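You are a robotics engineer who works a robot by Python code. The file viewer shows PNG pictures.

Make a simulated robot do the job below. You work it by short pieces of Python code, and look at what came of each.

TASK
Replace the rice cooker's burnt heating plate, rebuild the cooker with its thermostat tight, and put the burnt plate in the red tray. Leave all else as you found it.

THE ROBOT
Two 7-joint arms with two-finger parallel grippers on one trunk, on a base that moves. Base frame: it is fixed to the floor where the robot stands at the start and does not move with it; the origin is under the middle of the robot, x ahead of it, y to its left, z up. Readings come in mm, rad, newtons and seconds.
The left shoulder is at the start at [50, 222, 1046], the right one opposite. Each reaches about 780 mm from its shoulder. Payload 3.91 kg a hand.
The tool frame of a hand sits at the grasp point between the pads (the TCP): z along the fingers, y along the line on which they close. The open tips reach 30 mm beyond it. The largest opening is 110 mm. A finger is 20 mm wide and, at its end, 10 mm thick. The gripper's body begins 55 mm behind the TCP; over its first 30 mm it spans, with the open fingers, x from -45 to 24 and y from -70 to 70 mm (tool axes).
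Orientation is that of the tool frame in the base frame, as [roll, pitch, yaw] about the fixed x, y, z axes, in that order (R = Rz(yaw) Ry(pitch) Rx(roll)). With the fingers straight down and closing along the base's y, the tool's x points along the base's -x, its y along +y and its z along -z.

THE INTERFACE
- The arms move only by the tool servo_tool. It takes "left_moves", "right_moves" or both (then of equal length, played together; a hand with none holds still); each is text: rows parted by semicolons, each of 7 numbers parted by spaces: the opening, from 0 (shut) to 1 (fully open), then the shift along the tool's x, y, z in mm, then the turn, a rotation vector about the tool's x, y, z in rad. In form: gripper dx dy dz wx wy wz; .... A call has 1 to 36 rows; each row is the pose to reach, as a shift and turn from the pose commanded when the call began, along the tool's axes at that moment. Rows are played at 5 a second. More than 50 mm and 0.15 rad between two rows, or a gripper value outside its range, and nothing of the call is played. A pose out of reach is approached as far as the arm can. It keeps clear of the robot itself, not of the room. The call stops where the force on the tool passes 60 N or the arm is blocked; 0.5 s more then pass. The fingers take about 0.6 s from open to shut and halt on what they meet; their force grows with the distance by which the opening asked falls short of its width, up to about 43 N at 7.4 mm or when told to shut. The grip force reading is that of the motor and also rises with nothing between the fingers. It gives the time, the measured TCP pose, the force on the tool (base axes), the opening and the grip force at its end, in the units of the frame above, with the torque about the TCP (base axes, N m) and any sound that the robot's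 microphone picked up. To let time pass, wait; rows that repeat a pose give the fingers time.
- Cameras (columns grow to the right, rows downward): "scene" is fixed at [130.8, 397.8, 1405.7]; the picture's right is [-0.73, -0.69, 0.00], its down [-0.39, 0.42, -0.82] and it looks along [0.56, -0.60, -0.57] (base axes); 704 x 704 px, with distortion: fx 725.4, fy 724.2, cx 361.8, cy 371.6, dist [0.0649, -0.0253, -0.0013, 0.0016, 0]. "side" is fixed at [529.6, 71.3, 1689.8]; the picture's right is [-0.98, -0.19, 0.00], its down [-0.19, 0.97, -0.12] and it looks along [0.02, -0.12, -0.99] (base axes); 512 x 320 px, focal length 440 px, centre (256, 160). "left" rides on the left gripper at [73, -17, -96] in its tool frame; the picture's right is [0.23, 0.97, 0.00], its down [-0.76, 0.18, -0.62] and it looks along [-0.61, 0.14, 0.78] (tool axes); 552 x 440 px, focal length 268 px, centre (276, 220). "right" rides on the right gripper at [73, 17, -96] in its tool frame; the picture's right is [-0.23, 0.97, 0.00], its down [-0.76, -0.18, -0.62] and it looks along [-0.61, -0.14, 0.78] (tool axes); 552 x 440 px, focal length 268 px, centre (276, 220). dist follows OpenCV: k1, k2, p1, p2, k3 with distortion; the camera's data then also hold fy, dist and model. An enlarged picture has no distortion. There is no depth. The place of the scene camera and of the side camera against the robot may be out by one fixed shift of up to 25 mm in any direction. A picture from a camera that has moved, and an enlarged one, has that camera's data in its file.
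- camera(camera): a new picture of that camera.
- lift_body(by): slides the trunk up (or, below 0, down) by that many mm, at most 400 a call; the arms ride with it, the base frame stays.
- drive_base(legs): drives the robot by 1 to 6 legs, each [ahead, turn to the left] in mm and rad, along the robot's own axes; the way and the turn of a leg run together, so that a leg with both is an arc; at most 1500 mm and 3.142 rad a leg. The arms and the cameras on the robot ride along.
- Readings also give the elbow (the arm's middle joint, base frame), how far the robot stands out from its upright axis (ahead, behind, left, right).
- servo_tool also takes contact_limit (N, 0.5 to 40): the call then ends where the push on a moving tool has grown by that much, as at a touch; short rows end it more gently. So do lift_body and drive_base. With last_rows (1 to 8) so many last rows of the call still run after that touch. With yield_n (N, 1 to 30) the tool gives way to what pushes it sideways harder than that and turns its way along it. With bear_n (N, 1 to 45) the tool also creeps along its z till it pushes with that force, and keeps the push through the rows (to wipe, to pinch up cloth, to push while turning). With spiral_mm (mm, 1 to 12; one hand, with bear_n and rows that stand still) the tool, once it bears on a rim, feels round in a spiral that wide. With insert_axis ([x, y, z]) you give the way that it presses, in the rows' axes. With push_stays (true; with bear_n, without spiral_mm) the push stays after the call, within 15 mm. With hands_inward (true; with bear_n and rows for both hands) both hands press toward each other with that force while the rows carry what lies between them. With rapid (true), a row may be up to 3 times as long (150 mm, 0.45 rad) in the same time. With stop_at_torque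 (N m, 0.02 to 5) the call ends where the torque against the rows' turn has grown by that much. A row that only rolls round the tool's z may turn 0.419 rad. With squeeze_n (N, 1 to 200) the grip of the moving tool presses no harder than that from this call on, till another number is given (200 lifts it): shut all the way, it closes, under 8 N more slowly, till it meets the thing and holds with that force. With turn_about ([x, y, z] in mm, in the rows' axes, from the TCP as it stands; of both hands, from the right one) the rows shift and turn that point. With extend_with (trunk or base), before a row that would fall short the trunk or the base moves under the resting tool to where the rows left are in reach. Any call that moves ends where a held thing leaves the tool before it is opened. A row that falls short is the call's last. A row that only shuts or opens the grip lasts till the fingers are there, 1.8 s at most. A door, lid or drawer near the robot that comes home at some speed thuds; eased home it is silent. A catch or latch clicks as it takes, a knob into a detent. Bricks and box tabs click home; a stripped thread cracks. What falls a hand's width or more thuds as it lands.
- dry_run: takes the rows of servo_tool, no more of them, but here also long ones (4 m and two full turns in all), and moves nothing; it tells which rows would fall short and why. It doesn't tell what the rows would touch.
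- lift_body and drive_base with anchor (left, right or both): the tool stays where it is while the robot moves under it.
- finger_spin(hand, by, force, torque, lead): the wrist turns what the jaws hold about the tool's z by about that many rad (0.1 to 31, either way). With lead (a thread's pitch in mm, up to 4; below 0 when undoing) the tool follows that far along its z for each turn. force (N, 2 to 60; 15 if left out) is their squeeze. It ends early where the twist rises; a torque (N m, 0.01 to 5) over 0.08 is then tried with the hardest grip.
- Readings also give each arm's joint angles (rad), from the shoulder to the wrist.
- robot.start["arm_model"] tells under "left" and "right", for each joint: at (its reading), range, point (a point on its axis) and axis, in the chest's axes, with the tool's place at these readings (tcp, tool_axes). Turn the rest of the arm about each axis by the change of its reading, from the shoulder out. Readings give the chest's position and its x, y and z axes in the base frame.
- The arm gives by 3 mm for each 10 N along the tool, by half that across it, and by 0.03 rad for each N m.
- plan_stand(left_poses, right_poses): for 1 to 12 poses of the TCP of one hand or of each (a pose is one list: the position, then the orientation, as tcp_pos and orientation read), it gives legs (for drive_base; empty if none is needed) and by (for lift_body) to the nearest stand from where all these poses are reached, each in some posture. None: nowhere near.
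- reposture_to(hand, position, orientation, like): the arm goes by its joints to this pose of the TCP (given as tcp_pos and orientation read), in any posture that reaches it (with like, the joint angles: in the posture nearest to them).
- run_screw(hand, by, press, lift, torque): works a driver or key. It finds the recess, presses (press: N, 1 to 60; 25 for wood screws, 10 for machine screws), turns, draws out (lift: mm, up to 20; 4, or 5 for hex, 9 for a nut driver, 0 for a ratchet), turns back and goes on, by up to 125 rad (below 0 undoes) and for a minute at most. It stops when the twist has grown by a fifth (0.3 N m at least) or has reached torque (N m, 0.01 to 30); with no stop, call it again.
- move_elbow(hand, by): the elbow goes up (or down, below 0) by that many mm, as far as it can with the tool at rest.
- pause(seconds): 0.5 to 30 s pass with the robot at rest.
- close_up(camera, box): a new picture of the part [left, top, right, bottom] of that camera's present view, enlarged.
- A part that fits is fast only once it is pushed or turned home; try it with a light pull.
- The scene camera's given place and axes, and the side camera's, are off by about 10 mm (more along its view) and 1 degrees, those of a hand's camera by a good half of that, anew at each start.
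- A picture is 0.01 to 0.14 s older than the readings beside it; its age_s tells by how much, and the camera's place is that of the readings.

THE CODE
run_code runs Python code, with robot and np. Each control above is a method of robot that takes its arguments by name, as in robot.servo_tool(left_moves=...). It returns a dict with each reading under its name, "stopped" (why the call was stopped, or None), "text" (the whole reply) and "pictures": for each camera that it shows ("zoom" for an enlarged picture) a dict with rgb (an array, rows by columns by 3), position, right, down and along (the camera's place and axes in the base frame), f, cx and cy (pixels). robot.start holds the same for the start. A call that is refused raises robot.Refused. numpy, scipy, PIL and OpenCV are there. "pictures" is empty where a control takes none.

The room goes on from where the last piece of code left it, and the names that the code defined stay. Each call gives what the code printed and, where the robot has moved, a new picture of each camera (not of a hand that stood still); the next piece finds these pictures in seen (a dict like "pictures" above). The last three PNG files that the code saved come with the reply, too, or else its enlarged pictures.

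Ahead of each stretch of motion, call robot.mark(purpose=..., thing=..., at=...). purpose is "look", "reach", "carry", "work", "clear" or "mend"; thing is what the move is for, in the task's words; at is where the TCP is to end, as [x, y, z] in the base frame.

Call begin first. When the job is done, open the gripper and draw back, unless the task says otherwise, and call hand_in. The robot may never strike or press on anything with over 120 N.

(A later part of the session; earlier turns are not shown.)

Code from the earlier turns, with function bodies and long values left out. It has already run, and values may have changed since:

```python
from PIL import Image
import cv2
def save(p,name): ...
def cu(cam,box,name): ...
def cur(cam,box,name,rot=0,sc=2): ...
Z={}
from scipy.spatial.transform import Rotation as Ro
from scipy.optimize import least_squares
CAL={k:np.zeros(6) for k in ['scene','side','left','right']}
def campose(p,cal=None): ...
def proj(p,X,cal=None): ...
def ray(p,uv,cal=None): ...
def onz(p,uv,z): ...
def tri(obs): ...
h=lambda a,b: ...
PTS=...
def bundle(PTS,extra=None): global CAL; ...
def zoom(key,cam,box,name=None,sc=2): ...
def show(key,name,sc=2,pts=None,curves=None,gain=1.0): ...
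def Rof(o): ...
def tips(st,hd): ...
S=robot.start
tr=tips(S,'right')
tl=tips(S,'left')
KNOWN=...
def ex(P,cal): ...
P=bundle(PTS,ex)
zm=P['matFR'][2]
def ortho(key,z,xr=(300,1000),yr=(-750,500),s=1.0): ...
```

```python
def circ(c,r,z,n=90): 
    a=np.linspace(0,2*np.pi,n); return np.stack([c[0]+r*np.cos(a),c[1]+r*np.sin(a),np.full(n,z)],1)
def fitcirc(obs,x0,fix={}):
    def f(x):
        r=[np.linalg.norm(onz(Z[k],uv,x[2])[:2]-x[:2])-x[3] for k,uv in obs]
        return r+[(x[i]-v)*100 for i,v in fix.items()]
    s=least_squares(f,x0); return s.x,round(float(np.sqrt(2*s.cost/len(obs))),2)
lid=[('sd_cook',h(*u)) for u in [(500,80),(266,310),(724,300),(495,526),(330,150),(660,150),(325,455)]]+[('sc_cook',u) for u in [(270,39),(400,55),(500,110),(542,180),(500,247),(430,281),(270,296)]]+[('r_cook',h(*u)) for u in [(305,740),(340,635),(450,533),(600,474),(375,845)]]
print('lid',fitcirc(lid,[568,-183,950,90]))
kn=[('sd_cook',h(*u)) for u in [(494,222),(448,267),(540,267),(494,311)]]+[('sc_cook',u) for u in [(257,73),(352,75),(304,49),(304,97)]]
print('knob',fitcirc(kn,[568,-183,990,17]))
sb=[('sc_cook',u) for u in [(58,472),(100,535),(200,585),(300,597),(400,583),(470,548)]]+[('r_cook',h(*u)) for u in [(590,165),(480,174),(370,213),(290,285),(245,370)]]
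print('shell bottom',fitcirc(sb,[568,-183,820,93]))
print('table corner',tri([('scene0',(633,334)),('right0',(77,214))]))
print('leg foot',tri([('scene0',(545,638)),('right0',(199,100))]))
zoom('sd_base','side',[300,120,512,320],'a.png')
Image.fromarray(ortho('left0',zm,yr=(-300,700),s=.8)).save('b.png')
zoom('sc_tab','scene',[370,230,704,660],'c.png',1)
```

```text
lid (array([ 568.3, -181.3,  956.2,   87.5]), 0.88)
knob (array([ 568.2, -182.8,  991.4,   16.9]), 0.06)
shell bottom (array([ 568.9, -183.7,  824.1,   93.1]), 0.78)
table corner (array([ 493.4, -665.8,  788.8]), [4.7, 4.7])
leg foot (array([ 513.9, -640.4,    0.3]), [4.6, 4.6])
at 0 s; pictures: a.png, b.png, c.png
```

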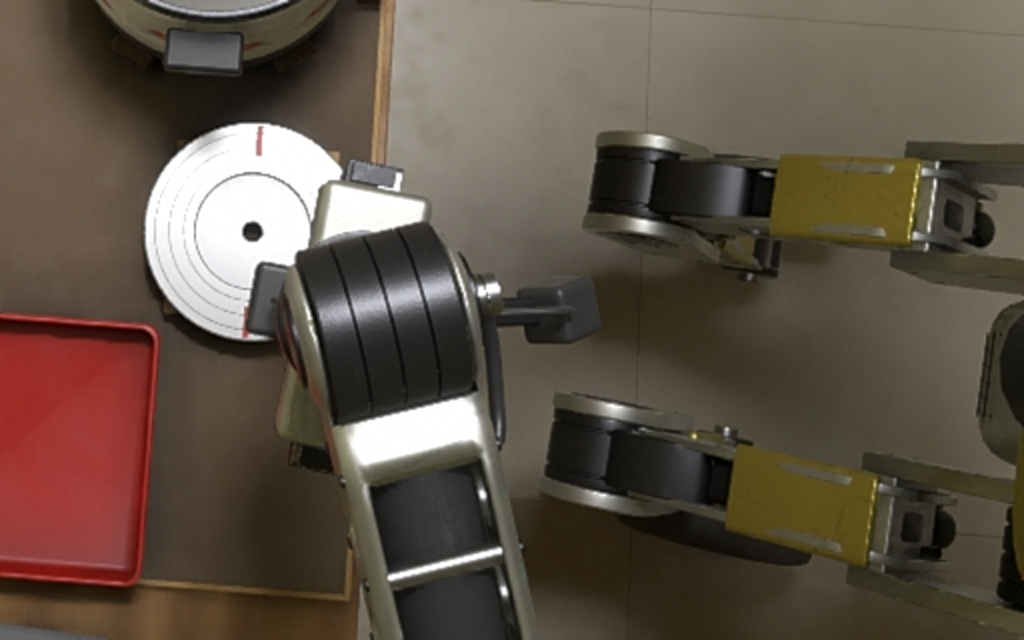

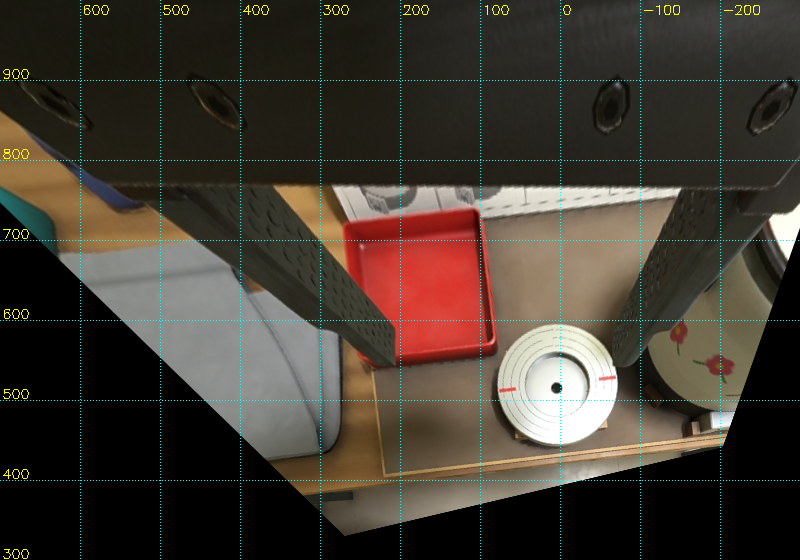

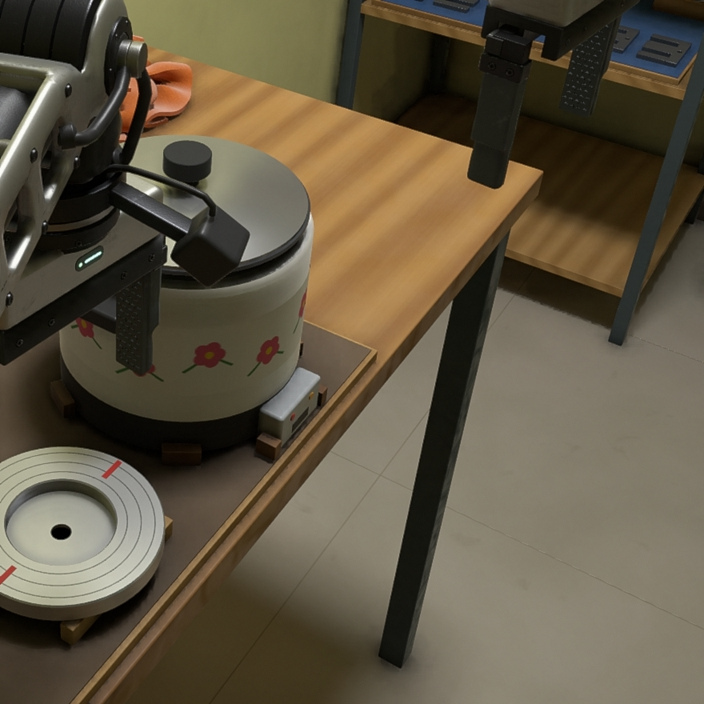

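```python
for z in (300,400,500,600,700): print(z,onz(Z['sd_base'],h(590,180),z),onz(Z['sd_base'],h(547,447),z))
for z in (800,900,1000,1100): print(z,onz(Z['sd_base'],h(980,380),z))
def Rdown(yaw=0,pitch=0):
    # yaw: turn about base z from the start posture; pitch>0: fingers point ahead
    return Ro.from_euler('z',yaw).as_matrix()@Ro.from_euler('y',-pitch).as_matrix()@np.diag([-1.,1,-1])
def eul(R): return [float(a) for a in Ro.from_matrix(R).as_euler('xyz')]
def pose(p,R): return [float(a) for a in p]+eul(R)
r=robot.plan_stand(left_poses=[pose([562,-130,880],Rdown(.115)),pose([502,60,840],Rdown(.115)),pose([590,200,850],Rdown(.9))],
 right_poses=[pose([568,-183,1001],Rdown()),pose([620,-580,835],Rdown(-.8)),pose([577,-265,1100],Rdown()),pose([750,-460,900],Rdown(-.3)),pose([590,-500,900],Rdown())])
print(r['text'])
for z in (778,782,786,790): print(z,onz(Z['sc_tab'],(542,171),z),onz(Z['right0'],(77,214),z), onz(Z['sc_tab'],(150,127),z),onz(Z['sc_tab'],(185,108),z))
zoom('r_corner','right',[60,190,140,254],'a.png'); zoom('sc_mat','scene',[490,415,560,485],'b.png',1)
```

```text
300 [ 176.5 -137.2  300. ] [176.7 129.1 300. ]
400 [ 201.4 -123.2  400. ] [201.6 124.1 400. ]
500 [ 226.3 -109.2  500. ] [226.5 119.1 500. ]
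600 [251.3 -95.2 600. ] [251.4 114.1 600. ]
700 [276.2 -81.3 700. ] [276.4 109.  700. ]
800 [ 40.  11. 800.]
900 [ 93.9  16.3 900. ]
1000 [ 147.8   21.6 1000. ]
1100 [ 201.7   26.9 1100. ]
legs: [[0.0, -0.588], [270.4, 0.0], [0.0, 0.588]]
by: 0.0
778 [ 505.5 -687.1  778. ] [ 493.8 -676.2  778. ] [ 857.1 -482.9  778. ] [ 857. -542.  778.]
782 [ 503.1 -680.4  782. ] [ 491.7 -671.9  782. ] [ 852.5 -477.4  782. ] [ 852.4 -536.1  782. ]
786 [ 500.7 -673.6  786. ] [ 489.6 -667.5  786. ] [ 847.9 -472.   786. ] [ 847.8 -530.3  786. ]
790 [ 498.3 -666.9  790. ] [ 487.5 -663.2  790. ] [ 843.2 -466.5  790. ] [ 843.2 -524.5  790. ]
at 0 s; pictures: scene, side, a.png, b.png
```

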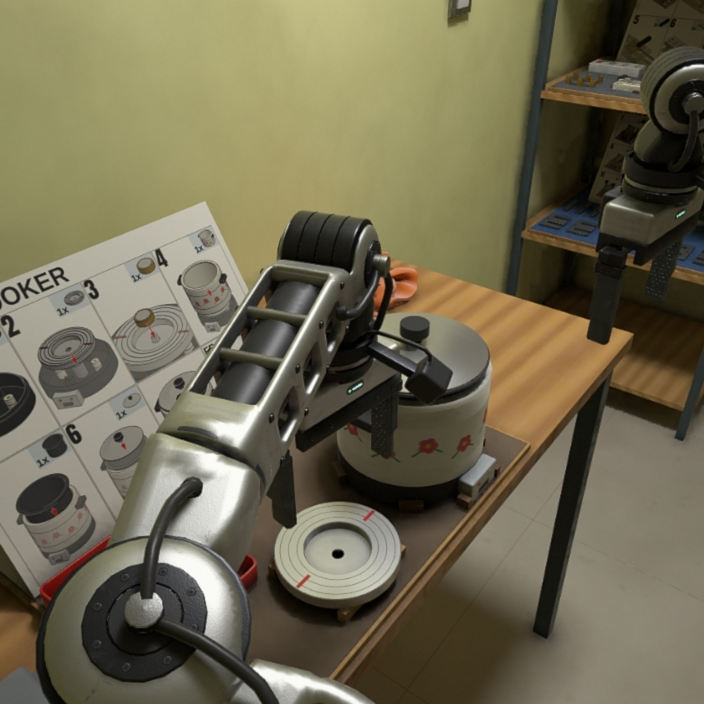

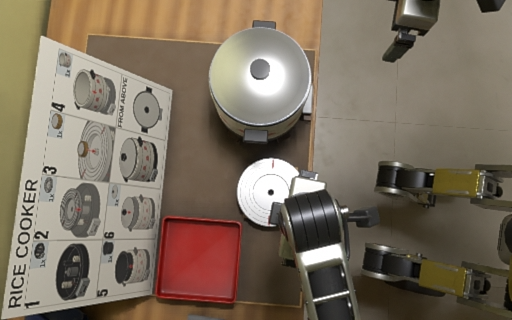

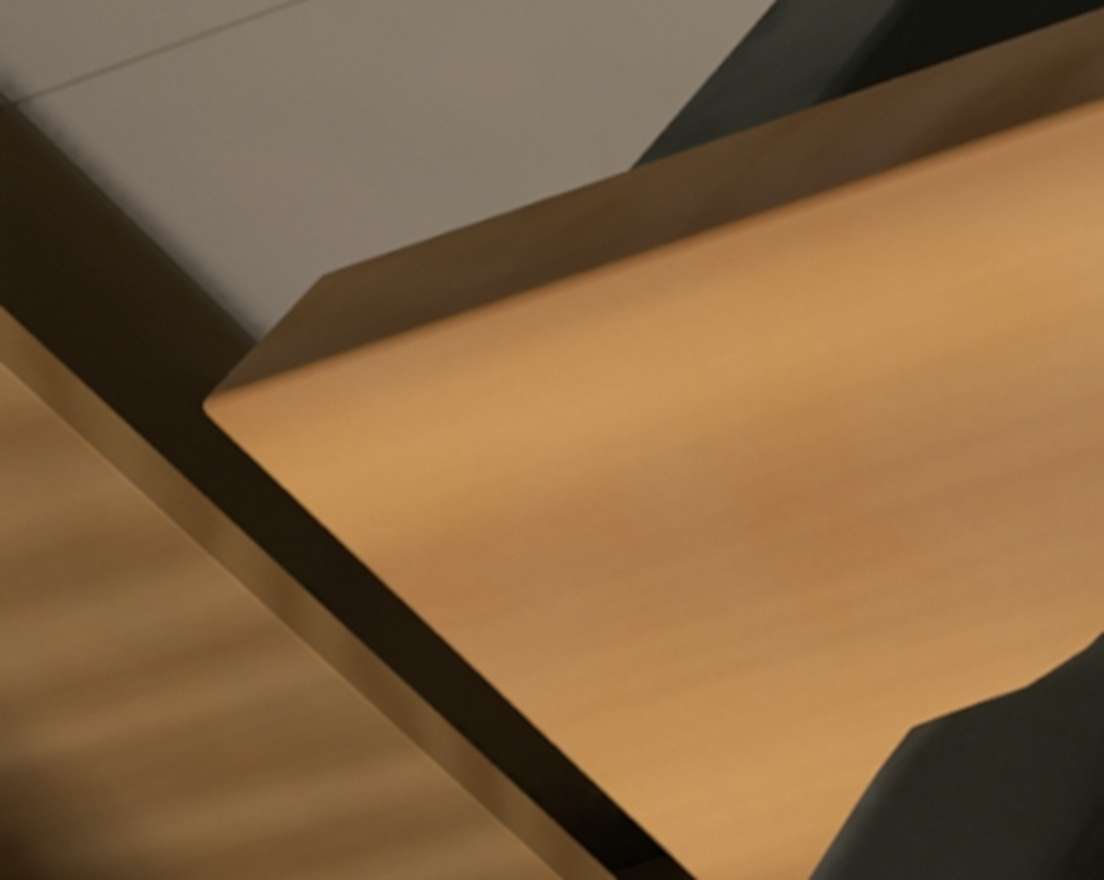

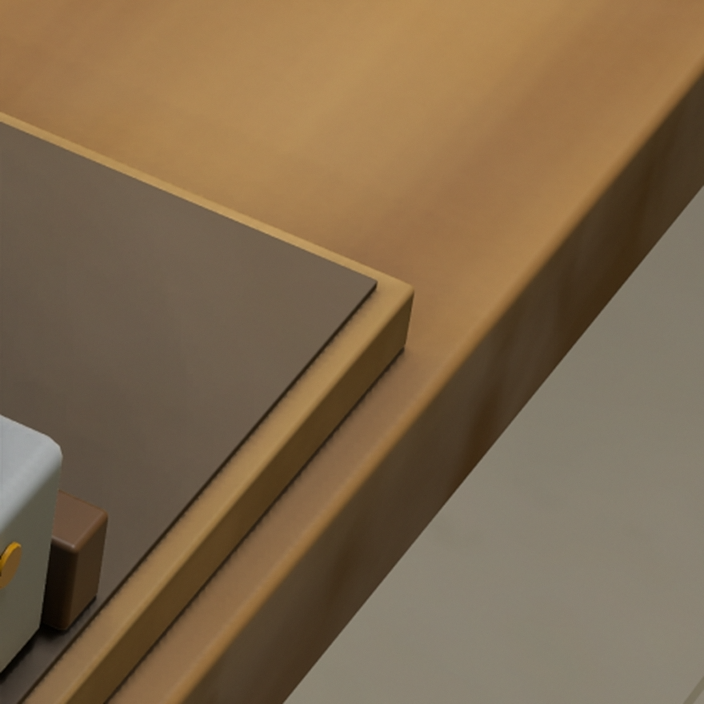

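```python
PTS['tabC']=[('r_corner',h(204,405)),('sc_rf',(348,510))]
PTS['matFR']=[('r_cook',h(82,191)),('sc_mat',(377,283)),('sd_cook',h(747,186))]
P=bundle(PTS,ex)
for k in ('tabC','matFR','knob','hole','Ao','Bo'): print(k,*tri(PTS[k]))
print('sheet top',tri([('scene0',(205,202)),('side0',(41,37))]))
robot.mark(purpose='reach',thing='rice cooker lid',at=[575,-281,1065])
S=robot.drive_base(legs=[[205,0]])
print(S['text'])
```

```text
scene [15.  -9.5  4.7] [0.8 0.3 0.1]
side [  6.5 -13.4 -10.1] [ 0.3 -0.2  0.1]
left [ 1.1  1.3 -0.9] [-0.   0.3  0.1]
right [-0.9 -6.6  1.2] [ 0.1 -0.1 -0.2]
cost 13.954376867244543
tabC [ 505.1 -691.   775.7] [0.0, 0.0]
matFR [ 470.5 -311.5  790.7] [0.3, 0.3, 0.4]
knob [ 568.1 -182.9  991.1] [0.1, 0.1]
hole [508.    6.9 809.3] [0.1, 0.2, 0.5, 0.5]
Ao [515.9 -58.5 820.4] [0.3, 0.2, 0.5, 0.2]
Bo [500.4  72.5 820.4] [0.3, 0.1, 0.5]
sheet top (array([ 903.5, -148.2, 1054.4]), [2.6, 2.6])
clock: 1.9
left_tcp_pos: [665.6, 49.6, 998.7]
left_orientation: [-3.14, 0.003, -3.141]
left_wrist_force: [0.7, 1.1, 0.4]
left_torque: [-0.01, 0.04, -0.01]
left_width: 110.0
left_finger_force: 0.1
left_joint angles: [1.836, 0.318, -1.471, 1.421, -1.344, 1.784, -2.0]
left_elbow: [529.2, 294.2, 1124.0]
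right_tcp_pos: [573.5, -280.5, 1066.8]
right_orientation: [-3.141, 0.0, -3.141]
right_wrist_force: [0.1, -0.3, 0.1]
right_torque: [0.01, 0.03, 0.0]
right_width: 109.9
right_finger_force: 0.0
right_joint angles: [-0.304, 2.304, 0.639, 1.834, -0.845, 1.581, -2.524]
right_elbow: [327.2, -434.6, 1237.7]
trunk travel left (down, up): [-288.0, 195.0]
robot x, y, heading: [204.4, -0.8, -0.001]
stands out: [508.0, 293.0, 359.0, 510.0]
chest position: [202.2, -0.6, 1046.6]
chest axes: [[1.0, 0.0, -0.0001], [0.0, 1.0, 0.0], [0.0001, 0.0, 1.0]]
at 2 s; pictures: scene, right, left, side
```

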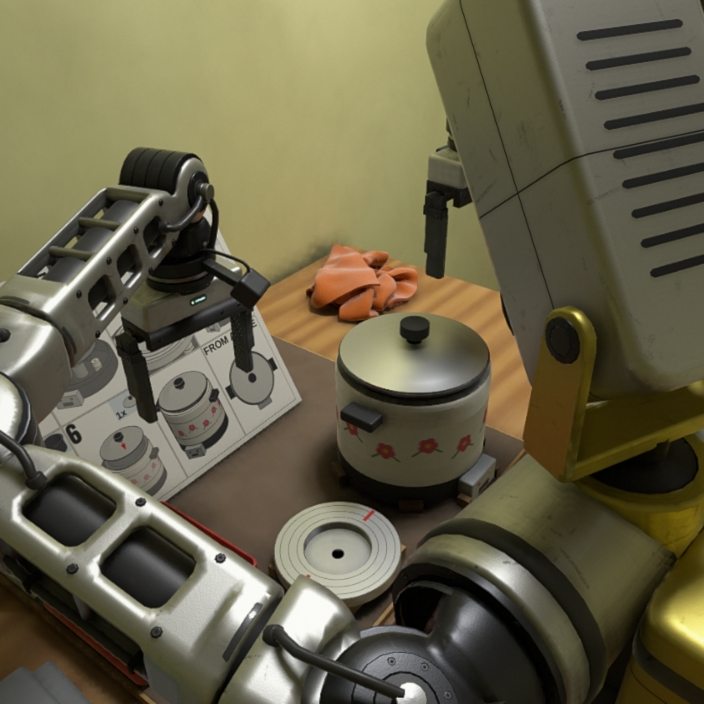

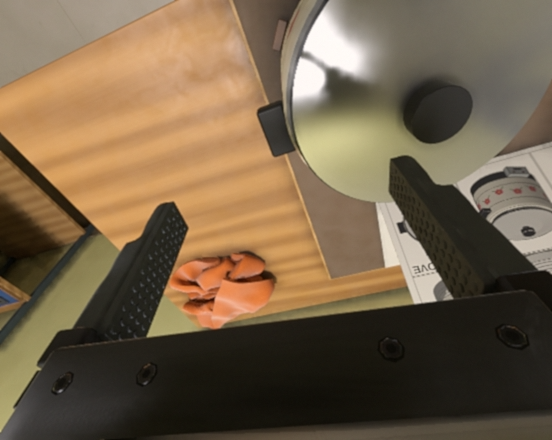

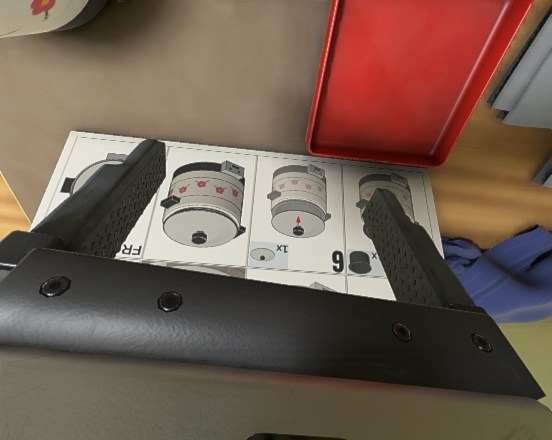

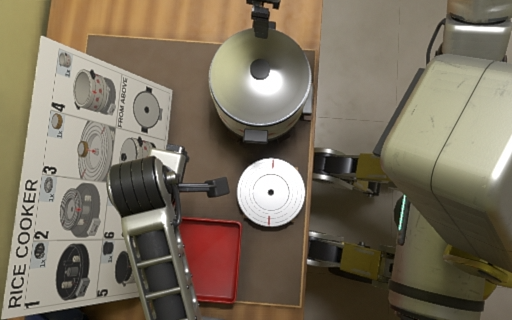

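```python
def keep(tag):
    for k,p in seen.items(): p['cam']=k; Z[k+tag]=p
keep('1')
zoom('r_knob','right',[385,60,495,148]); show('r_knob','a.png',2,curves=[circ([568.1,-182.9],16.9,991.2)],gain=1.5)
zoom('r_h','right',[220,10,400,170]); show('r_h','b.png',2,pts=[P['hR1'],P['hR2']],gain=1.5)
zoom('sc_cook1','scene',[325,300,445,440]); show('sc_cook1','c.png',1.5,gain=1.5)
```

```text
at 2 s; pictures: a.png, b.png, c.png
```

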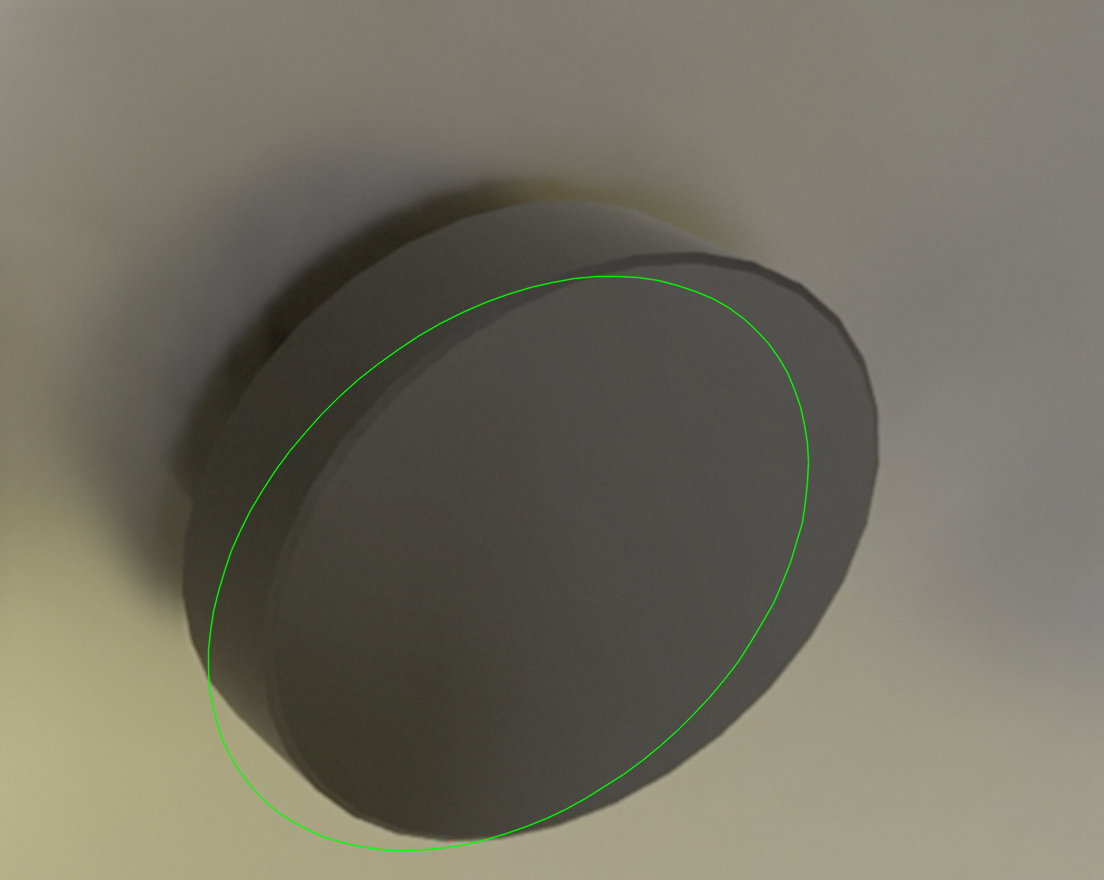

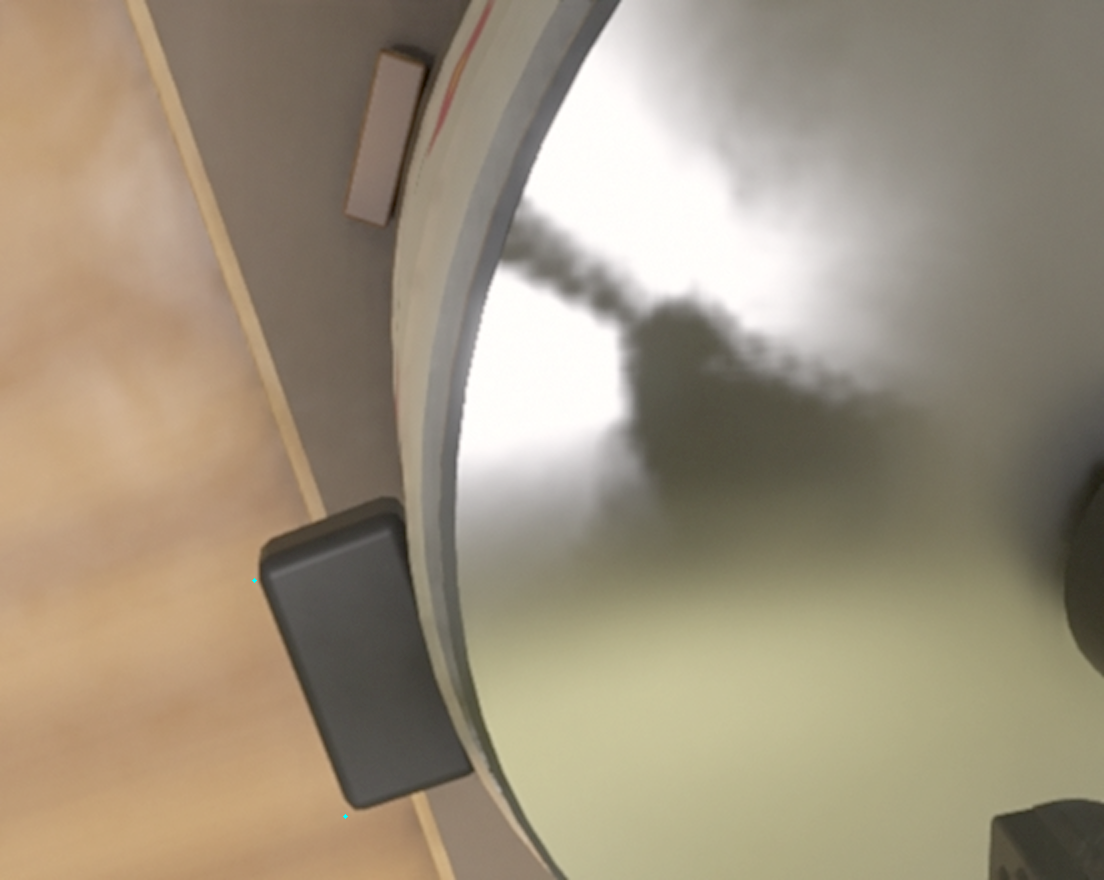

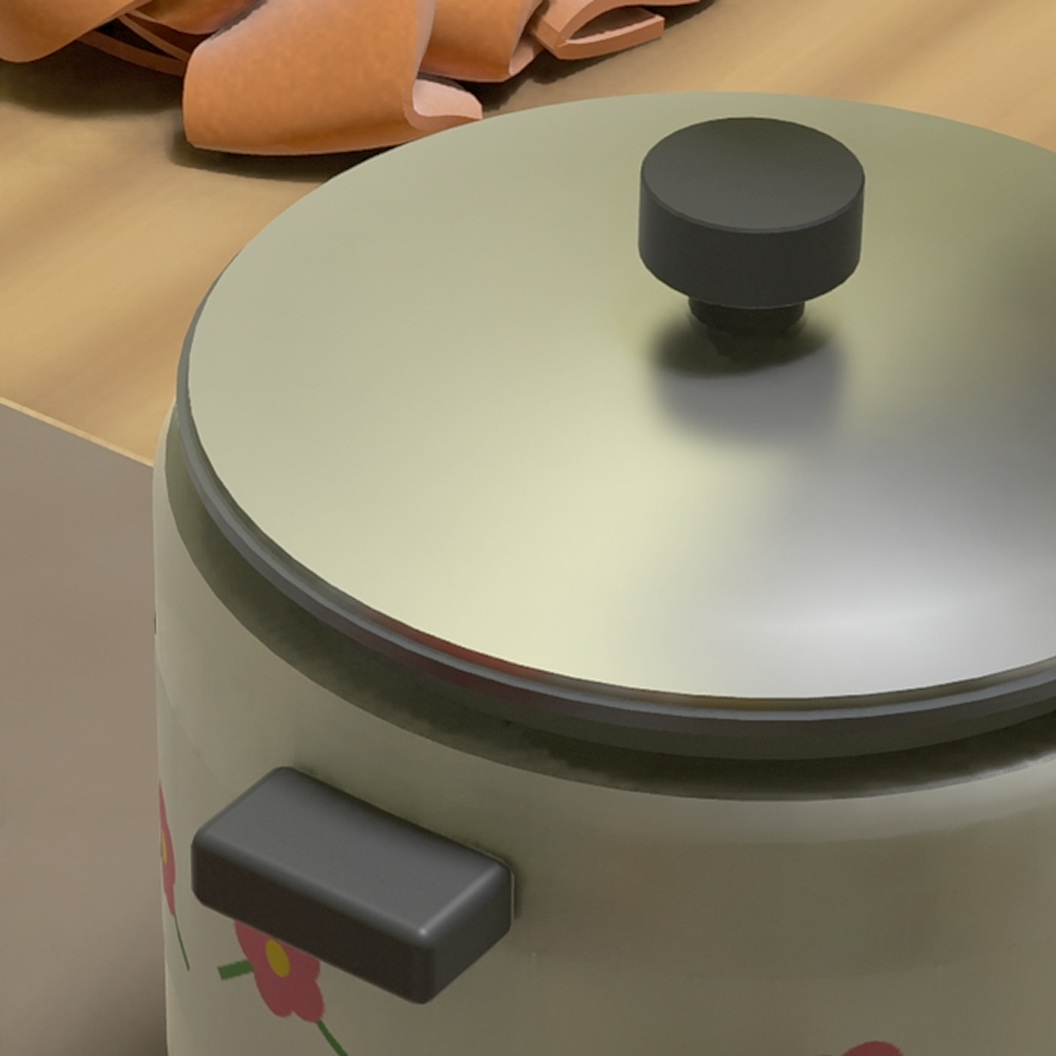

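```python
u0=proj(Z['r_knob'],np.array([568.1,-182.9,991.2]))
PTS['knob'].append(('r_knob',tuple(u0+np.array([65,-17])/2)))
PTS['hR1'].append(('r_h',h(262,576))); PTS['hR2'].append(('r_h',h(355,808)))
zoom('r_back','right',[300,185,420,290]); zoom('l_sheet','left',[40,100,140,180]); zoom('sc_sheet','scene',[270,370,340,440]); zoom('sd_sheet','side',[76,24,196,104])
ims=[cv2.resize(Z[k]['rgb'],None,fx=1,fy=1) for k in ('r_back','l_sheet')]
Image.fromarray(np.hstack(ims)).save('a.png'); show('sc_sheet','b.png',1); show('sd_sheet','c.png',2)
```

```text
at 2 s; pictures: a.png, b.png, c.png
```

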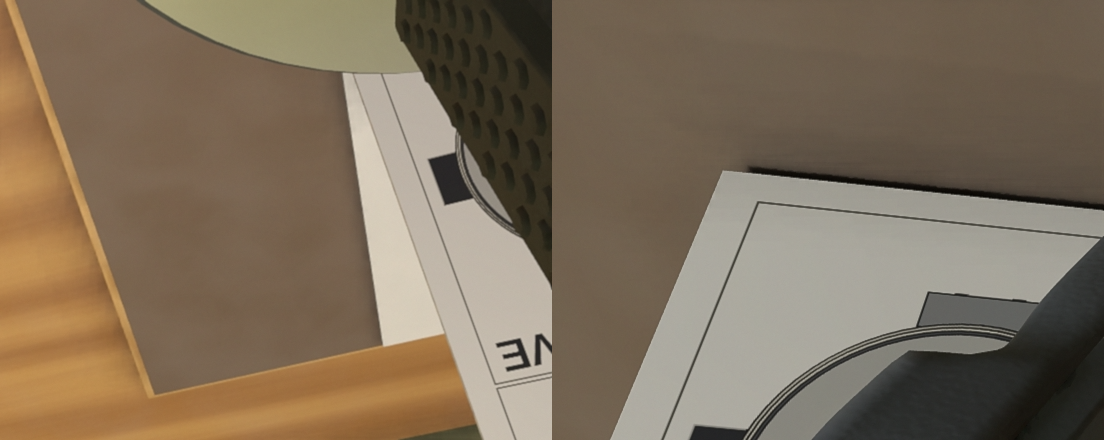

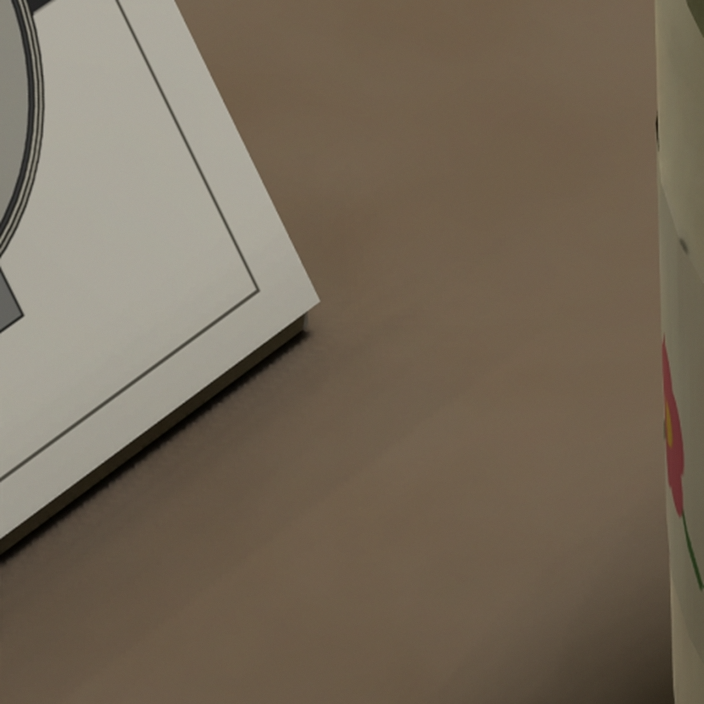

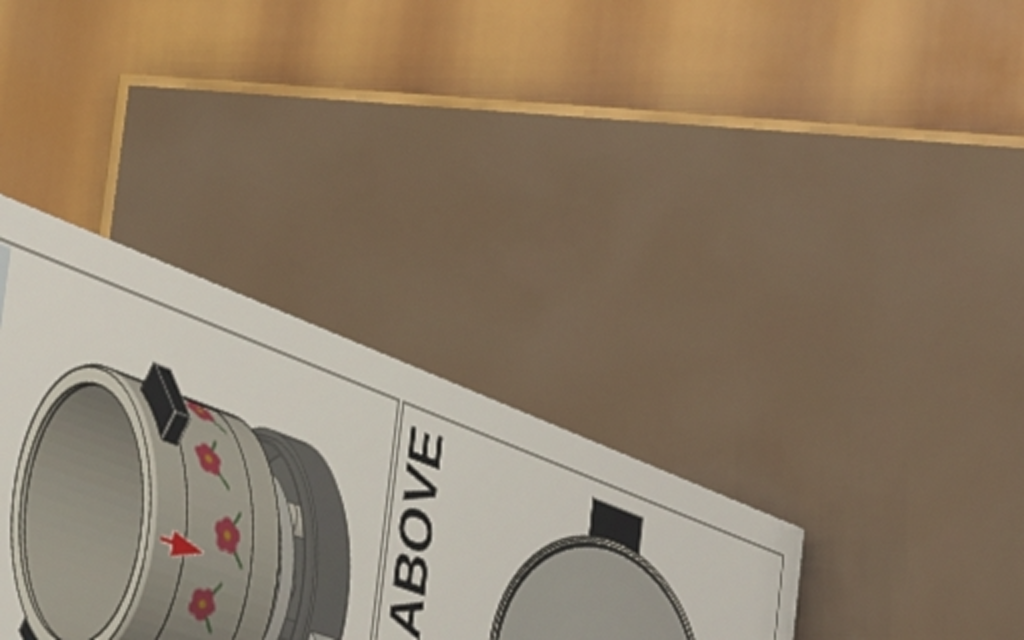

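```python
PTS['matBR']=[('r_back',(155,394)),('sd_sheet',h(129,86))]
PTS['sh1']=[('l_sheet',(757-552,202)),('sc_sheet',(259,291)),('sd_sheet',h(782,554))]
PTS['sh2']=[('l_sheet',(723-552,170)),('sc_sheet',(320,301)),('sd_sheet',h(804,529))]
PTS['sh3']=[('r_back',(444,205)),('sd_sheet',h(593,498))]
PTS['sh4']=[('r_back',(427.5,159)),('sd_sheet',h(644,517))]
ex0=ex
def ex(P,cal): return ex0(P,cal)+[(P['matBR'][2]-P['matFR'][2])/.3]
P=bundle(PTS,ex)
for k,o in PTS.items(): print(k,*tri(o))
from scipy.spatial.transform import Slerp
from scipy.ndimage import gaussian_filter1d
G={'left':1.0,'right':1.0}
def cur_pose(hd): return np.array(S[hd+'_tcp_pos'],float),Rof(S[hd+'_orientation'])
def plan(hd,wps,v=42,blend=12,n=None,w=0.125,base=None):
    """wps: list of (pos, R or None, grip or None) -> list of (g,p,R) rows, smooth"""
    p0,R0=base or cur_pose(hd); ps=[p0];Rs=[R0];gs=[G[hd]]
    for p,R,g in wps: ps.append(np.array(p,float));Rs.append(Rs[-1] if R is None else R);gs.append(gs[-1] if g is None else g)
    L=[max(np.linalg.norm(ps[i+1]-ps[i]),Ro.from_matrix(Rs[i].T@Rs[i+1]).magnitude()*v/w,0.5) for i in range(len(ps)-1)]
    s=np.r_[0,np.cumsum(L)]; t=np.linspace(0,s[-1],max(int(s[-1]),20))
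    Pp=np.stack([np.interp(t,s,np.array(ps)[:,i]) for i in range(3)],1)
    if blend and len(wps)>1:
        m=len(t)-1; ext=np.vstack([2*Pp[0]-Pp[:0:-1],Pp,2*Pp[-1]-Pp[-2::-1]]); Pp=gaussian_filter1d(ext,blend/(t[1]-t[0]),axis=0,mode='nearest')[m:2*m+1]; Pp[-1]=ps[-1]
    def prof(n):
        k=np.arange(n); return np.minimum(1,np.minimum((k+1)/2.5,(n-k)/3.5))
    if n is None:
        n=1
        while prof(n).sum()*v<s[-1]: n+=1
    q=np.minimum(np.cumsum(prof(n))/prof(n).sum()*s[-1],s[-1])
    sl=Slerp(s,Ro.from_matrix(Rs))
    return [(float(np.interp(a,s,gs)),np.array([np.interp(a,t,Pp[:,i]) for i in range(3)]),sl(a).as_matrix()) for a in q]
def txt(hd,rows):
    p0,R0=cur_pose(hd)
    return '; '.join('%.3f %.2f %.2f %.2f %.4f %.4f %.4f'%(g,*(R0.T@(p-p0)),*Ro.from_matrix(R0.T@R).as_rotvec()) for g,p,R in rows)
def rep(hd):
    R=Rof(S[hd+'_orientation']); rv=Ro.from_matrix(R@np.diag([-1.,1,-1])).as_euler('zyx')
    print('t',S['clock'],hd,'stopped:',S['stopped'],'| pos',S[hd+'_tcp_pos'],'yaw,ry,rx %.3f %.3f %.3f'%tuple(rv),'F',S[hd+'_wrist_force'],'T',S[hd+'_torque'],'w',S[hd+'_width'],'gf',S[hd+'_finger_force'],'q',S[hd+'_joint angles'])
def run(hd,rows,**kw):
    global S
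    S=robot.servo_tool(**{hd+'_moves':txt(hd,rows)},**kw); G[hd]=rows[-1][0]; rep(hd); return S
def go(hd,wps,v=42,blend=12,n=None,hold=0,**kw):
    rows=plan(hd,wps,v,blend,n); return run(hd,rows+[rows[-1]]*hold,**kw)
def dry(hd,wps,v=42):
    rows=plan(hd,wps,v)
    if len(rows)>36: rows=plan(hd,wps,v,n=36)
    print(len(rows),robot.dry_run(**{hd+'_moves':txt(hd,rows)})['text'])
def grip(hd,g,**kw):
    p,R=cur_pose(hd); return run(hd,[(g,p,R)],**kw)
C=P['knob'][:2].copy()
dry('right',[([*C,1050],Rdown(),.55),([*C,1003],None,None),([*C,1060],None,None),([640,-520,1050],None,None),([653,-582,950],Rdown(-.4),None),([653,-582,830],None,None)])
dry('right',[([490,-190,1000],Rdown(-1.45),.55),([490,-190,1100],None,None),([680,-383,1100],None,None),([680,-383,890],None,None)])
dry('right',[([577,-265,1000],Rdown(.1),.55),([577,-265,1100],None,None),([730,-447,1100],Rdown(-.4),None),([730,-447,890],None,None)])
```

```text
scene [23.4 -9.7 -0.8] [ 0.8 -0.4  0.2]
side [ 11.  -15.6 -11.4] [-0.  -0.5 -0.2]
left [ 4.7  2.7 -2.4] [0.1 0.1 0. ]
right [-1.5 -5.9  2.5] [-0.   0.3 -0.4]
cost 27.79203771759604
hole [507.9   8.9 809.6] [0.1, 0.5, 0.3, 0.4]
Ao [516.  -56.7 820.8] [0.7, 0.4, 0.7, 0.3]
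Ai [513.8 -38.1 820.9] [0.3, 0.3, 0.2, 0.3]
Bi [502.1  56.1 821.9] [0.3, 0.0, 0.3]
Bo [499.8  74.7 821.2] [0.4, 0.3, 0.6]
matFR [ 472.4 -309.6  790.7] [0.2, 0.4, 0.4]
ledR [ 459.4 -180.3  814.2] [0.1, 0.1]
ledY [ 462.8 -208.   814.4] [0.3, 0.3]
flR [ 484.  -215.3  885.2] [0.3, 0.3]
knob [ 567.9 -180.6  993.3] [0.2, 0.4, 0.3]
hR1 [ 561.4 -295.   928. ] [0.1, 0.5, 0.3]
hR2 [ 602.4 -290.3  926.7] [0.4, 0.3, 0.5]
matFL [407.2 220.4 792. ] [0.6, 0.6]
tabC [ 511.1 -690.8  773. ] [0.1, 0.1]
matBR [ 963.2 -249.8  789.1] [0.3, 0.3]
sh1 [ 756.1 -153.5  804.8] [0.3, 0.3, 0.1]
sh2 [ 753.3 -162.4  799.5] [0.4, 0.2, 0.2]
sh3 [ 789.8 -144.9  862. ] [0.1, 0.1]
sh4 [ 780.8 -146.   847.3] [0.2, 0.2]
22 right hand would fall short: row 14, 15, 16, 17, 22 (row 14: joint 6, 7 at its end (1 is at the shoulder); short by 30.0 mm and 0.0 rad; another posture of the arm reaches the last pose; with extend_with the robot looks for a place from which the rows are in reach)
28 every row is in reach
17 every row is in reach
at 2 s; pictures: scene, side
```

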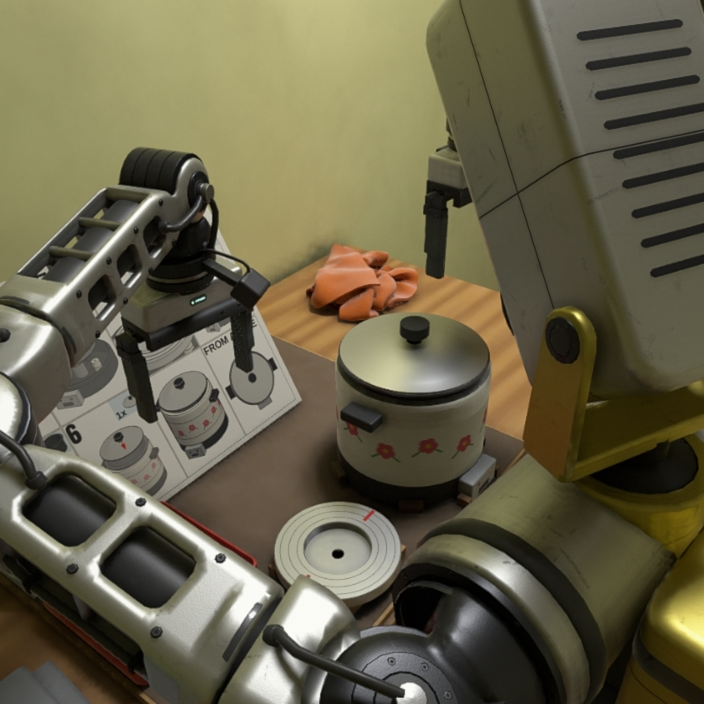

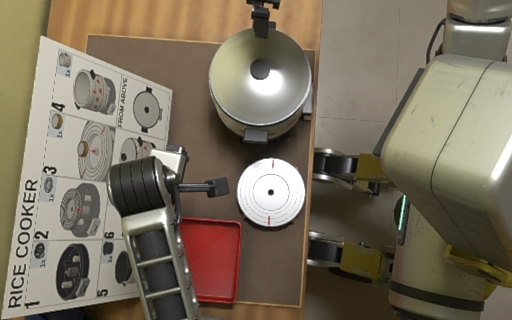

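```python
dry('right',[([*C,1050],Rdown(-.1),.55),([*C,1004],None,None),([*C,1050],None,None),([625,-450,1045],Rdown(-.8),None),([653,-580,950],Rdown(-1.1),None),([653,-580,830],None,None)])
robot.mark(purpose='reach',thing='rice cooker lid',at=[568,-181,1005])
go('right',[([C[0],C[1]-8,1055],Rdown(-.1),.6),([*C,1040],None,.52),([*C,1005],None,None)],v=30,blend=8)
zoom('r_k2','right',[160,110,400,300]); show('r_k2','a.png',2,curves=[circ(C,16.9,993.3)],gain=1.6)
```

```text
21 every row is in reach
t 3.7 right stopped: None | pos [567.7, -181.0, 1004.4] yaw,ry,rx -0.101 0.002 -0.006 F [-0.5, 0.7, -0.6] T [0.03, 0.03, 0.04] w 57.0 gf 0.1 q [-0.611, 2.41, 0.934, 1.997, -0.925, 1.41, -2.058]
at 4 s; pictures: scene, right, side, a.png
```

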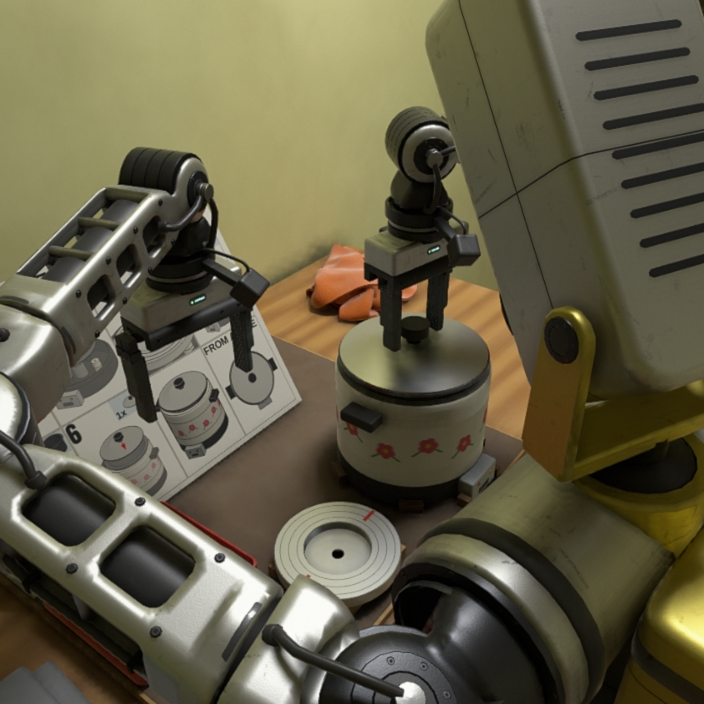

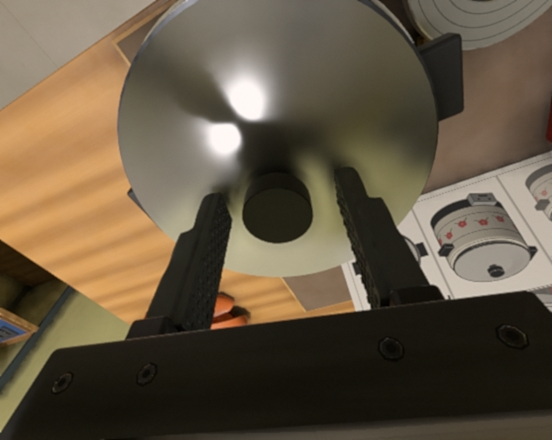

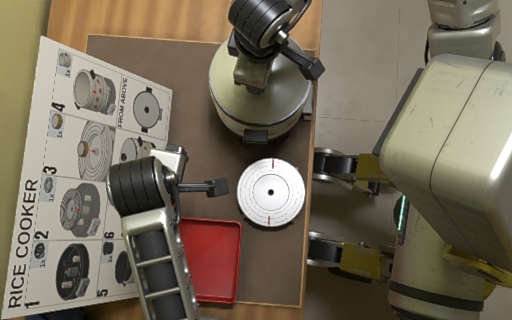

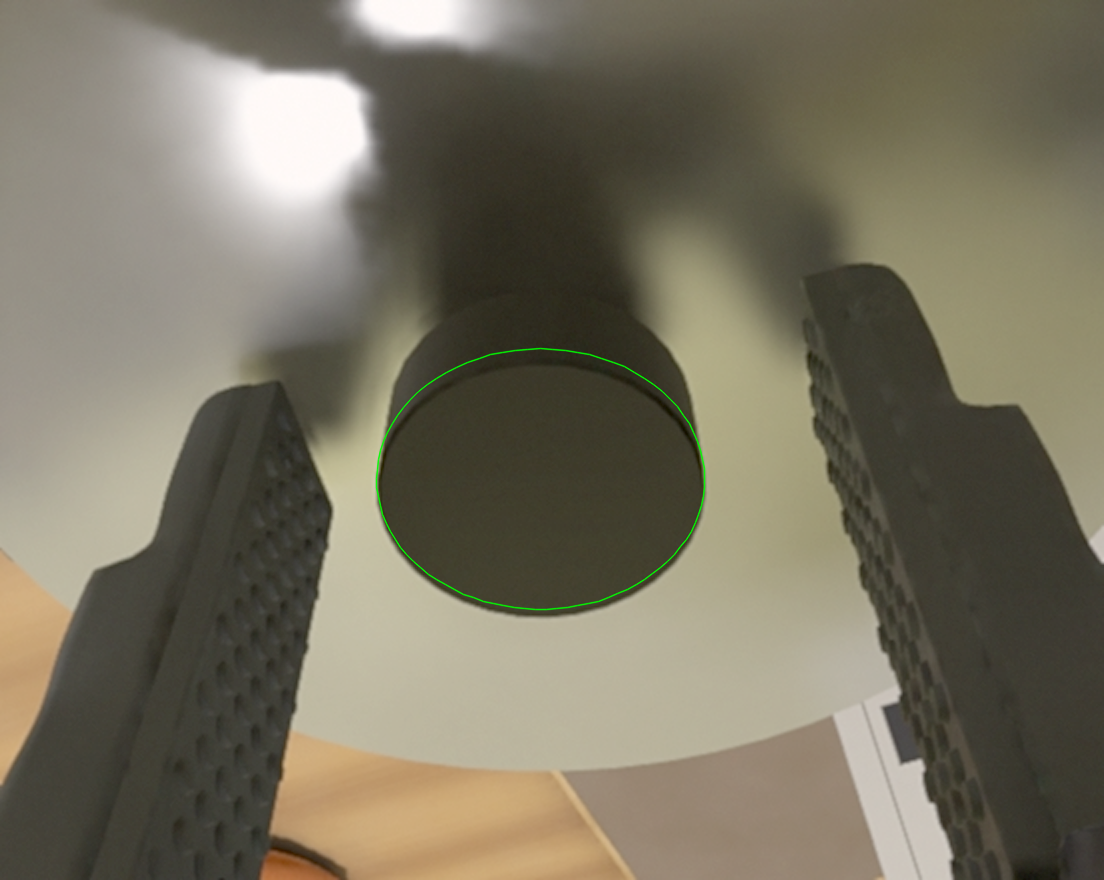

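```python
keep('2'); S2=S
t2=tips(S,'right')
for i,t in enumerate(t2): print(i,t,proj(Z['r_k2'],t)*2, proj(Z['r_k2'],t,{'right':np.zeros(6)})*2)
p,R=cur_pose('right'); pc=Z['r_k2']
print(R.T@(pc['position']-p), (R.T@np.array([pc['right'],pc['down'],pc['along']]).T).T.round(4).tolist())
zoom('sc_k2','scene',[365,280,465,380]); show('sc_k2','a.png',1.5,pts=t2,curves=[circ(C,16.9,993.3)],gain=1.8)
zoom('sd_k2','side',[210,50,310,110]); show('sd_k2','b.png',2,pts=t2,curves=[circ(C,16.9,993.3)],gain=1.8)
```

```text
0 [ 574.7 -210.6  974.6] [326.4 499.8] [323.6 454.5]
1 [ 573.7 -220.5  974.6] [249.9 513.8] [248.7 469.2]
2 [ 580.5 -153.8  974.2] [789.6 415.2] [778.  365.3]
3 [ 581.5 -143.9  974.1] [876.  399.5] [862.9 348.6]
4 [ 554.8 -208.5  974.6] [269.7 364.9] [266.3 318.5]
5 [ 553.8 -218.5  974.7] [187.2 381.3] [185.6 335.8]
6 [ 560.6 -151.8  974.2] [772.3 264.7] [758.3 213.2]
7 [ 561.6 -141.9  974.2] [866.5 245.9] [850.7 193.4]
[ 73.   17.6 -95.4] [[-0.2283, 0.9735, -0.0031], [-0.7603, -0.1803, -0.624], [-0.608, -0.14, 0.7814]]
at 4 s; pictures: a.png, b.png
```

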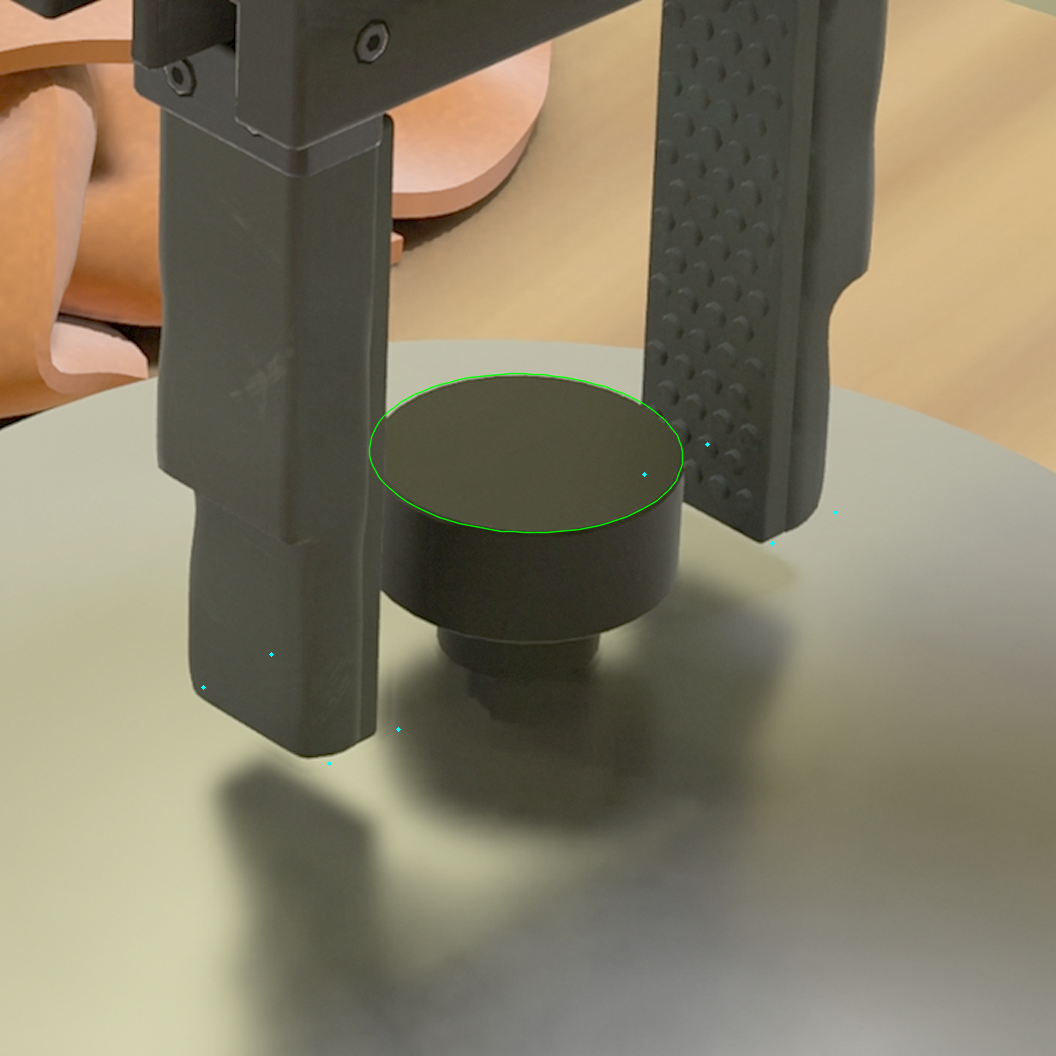

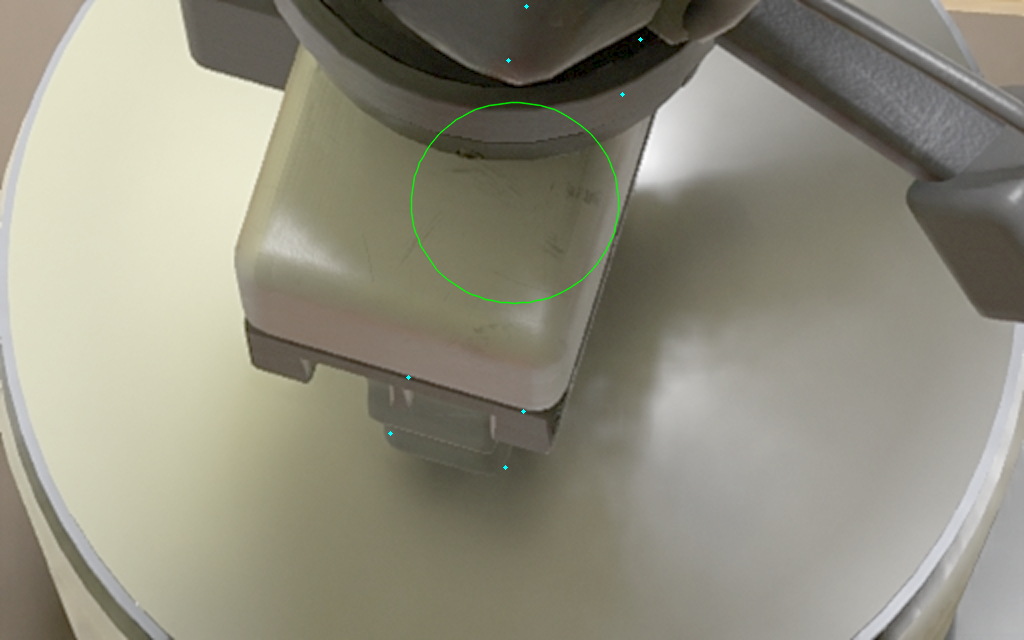

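```python
go('right',[([568.3,-183,1004.4],Rdown(-.1),.36)],n=1,hold=0) if False else None
pg=np.array([568.3,-183,1004.4])
run('right',[(.4,pg,Rdown(-.1)),(.2,pg,Rdown(-.1)),(.2,pg,Rdown(-.1))])
LIDG=cur_pose('right')
robot.mark(purpose='carry',thing='rice cooker lid',at=[653,-580,835])
go('right',[([568.3,-183,1045],None,None)],v=16)
```

```text
t 5.0 right stopped: None | pos [569.3, -183.1, 1004.8] yaw,ry,rx -0.101 -0.000 0.011 F [0.5, -0.3, -0.1] T [-0.02, 0.03, -0.01] w 32.4 gf 43.1 q [-0.611, 2.395, 0.93, 1.997, -0.927, 1.408, -2.068]
t 7.0 right stopped: None | pos [566.3, -183.2, 1043.0] yaw,ry,rx -0.101 -0.000 0.011 F [0.6, -0.6, -1.1] T [-0.02, 0.03, -0.03] w 32.4 gf 42.7 q [-0.552, 2.41, 0.967, 1.927, -0.852, 1.503, -2.098]
at 7 s; pictures: scene, right, side
```

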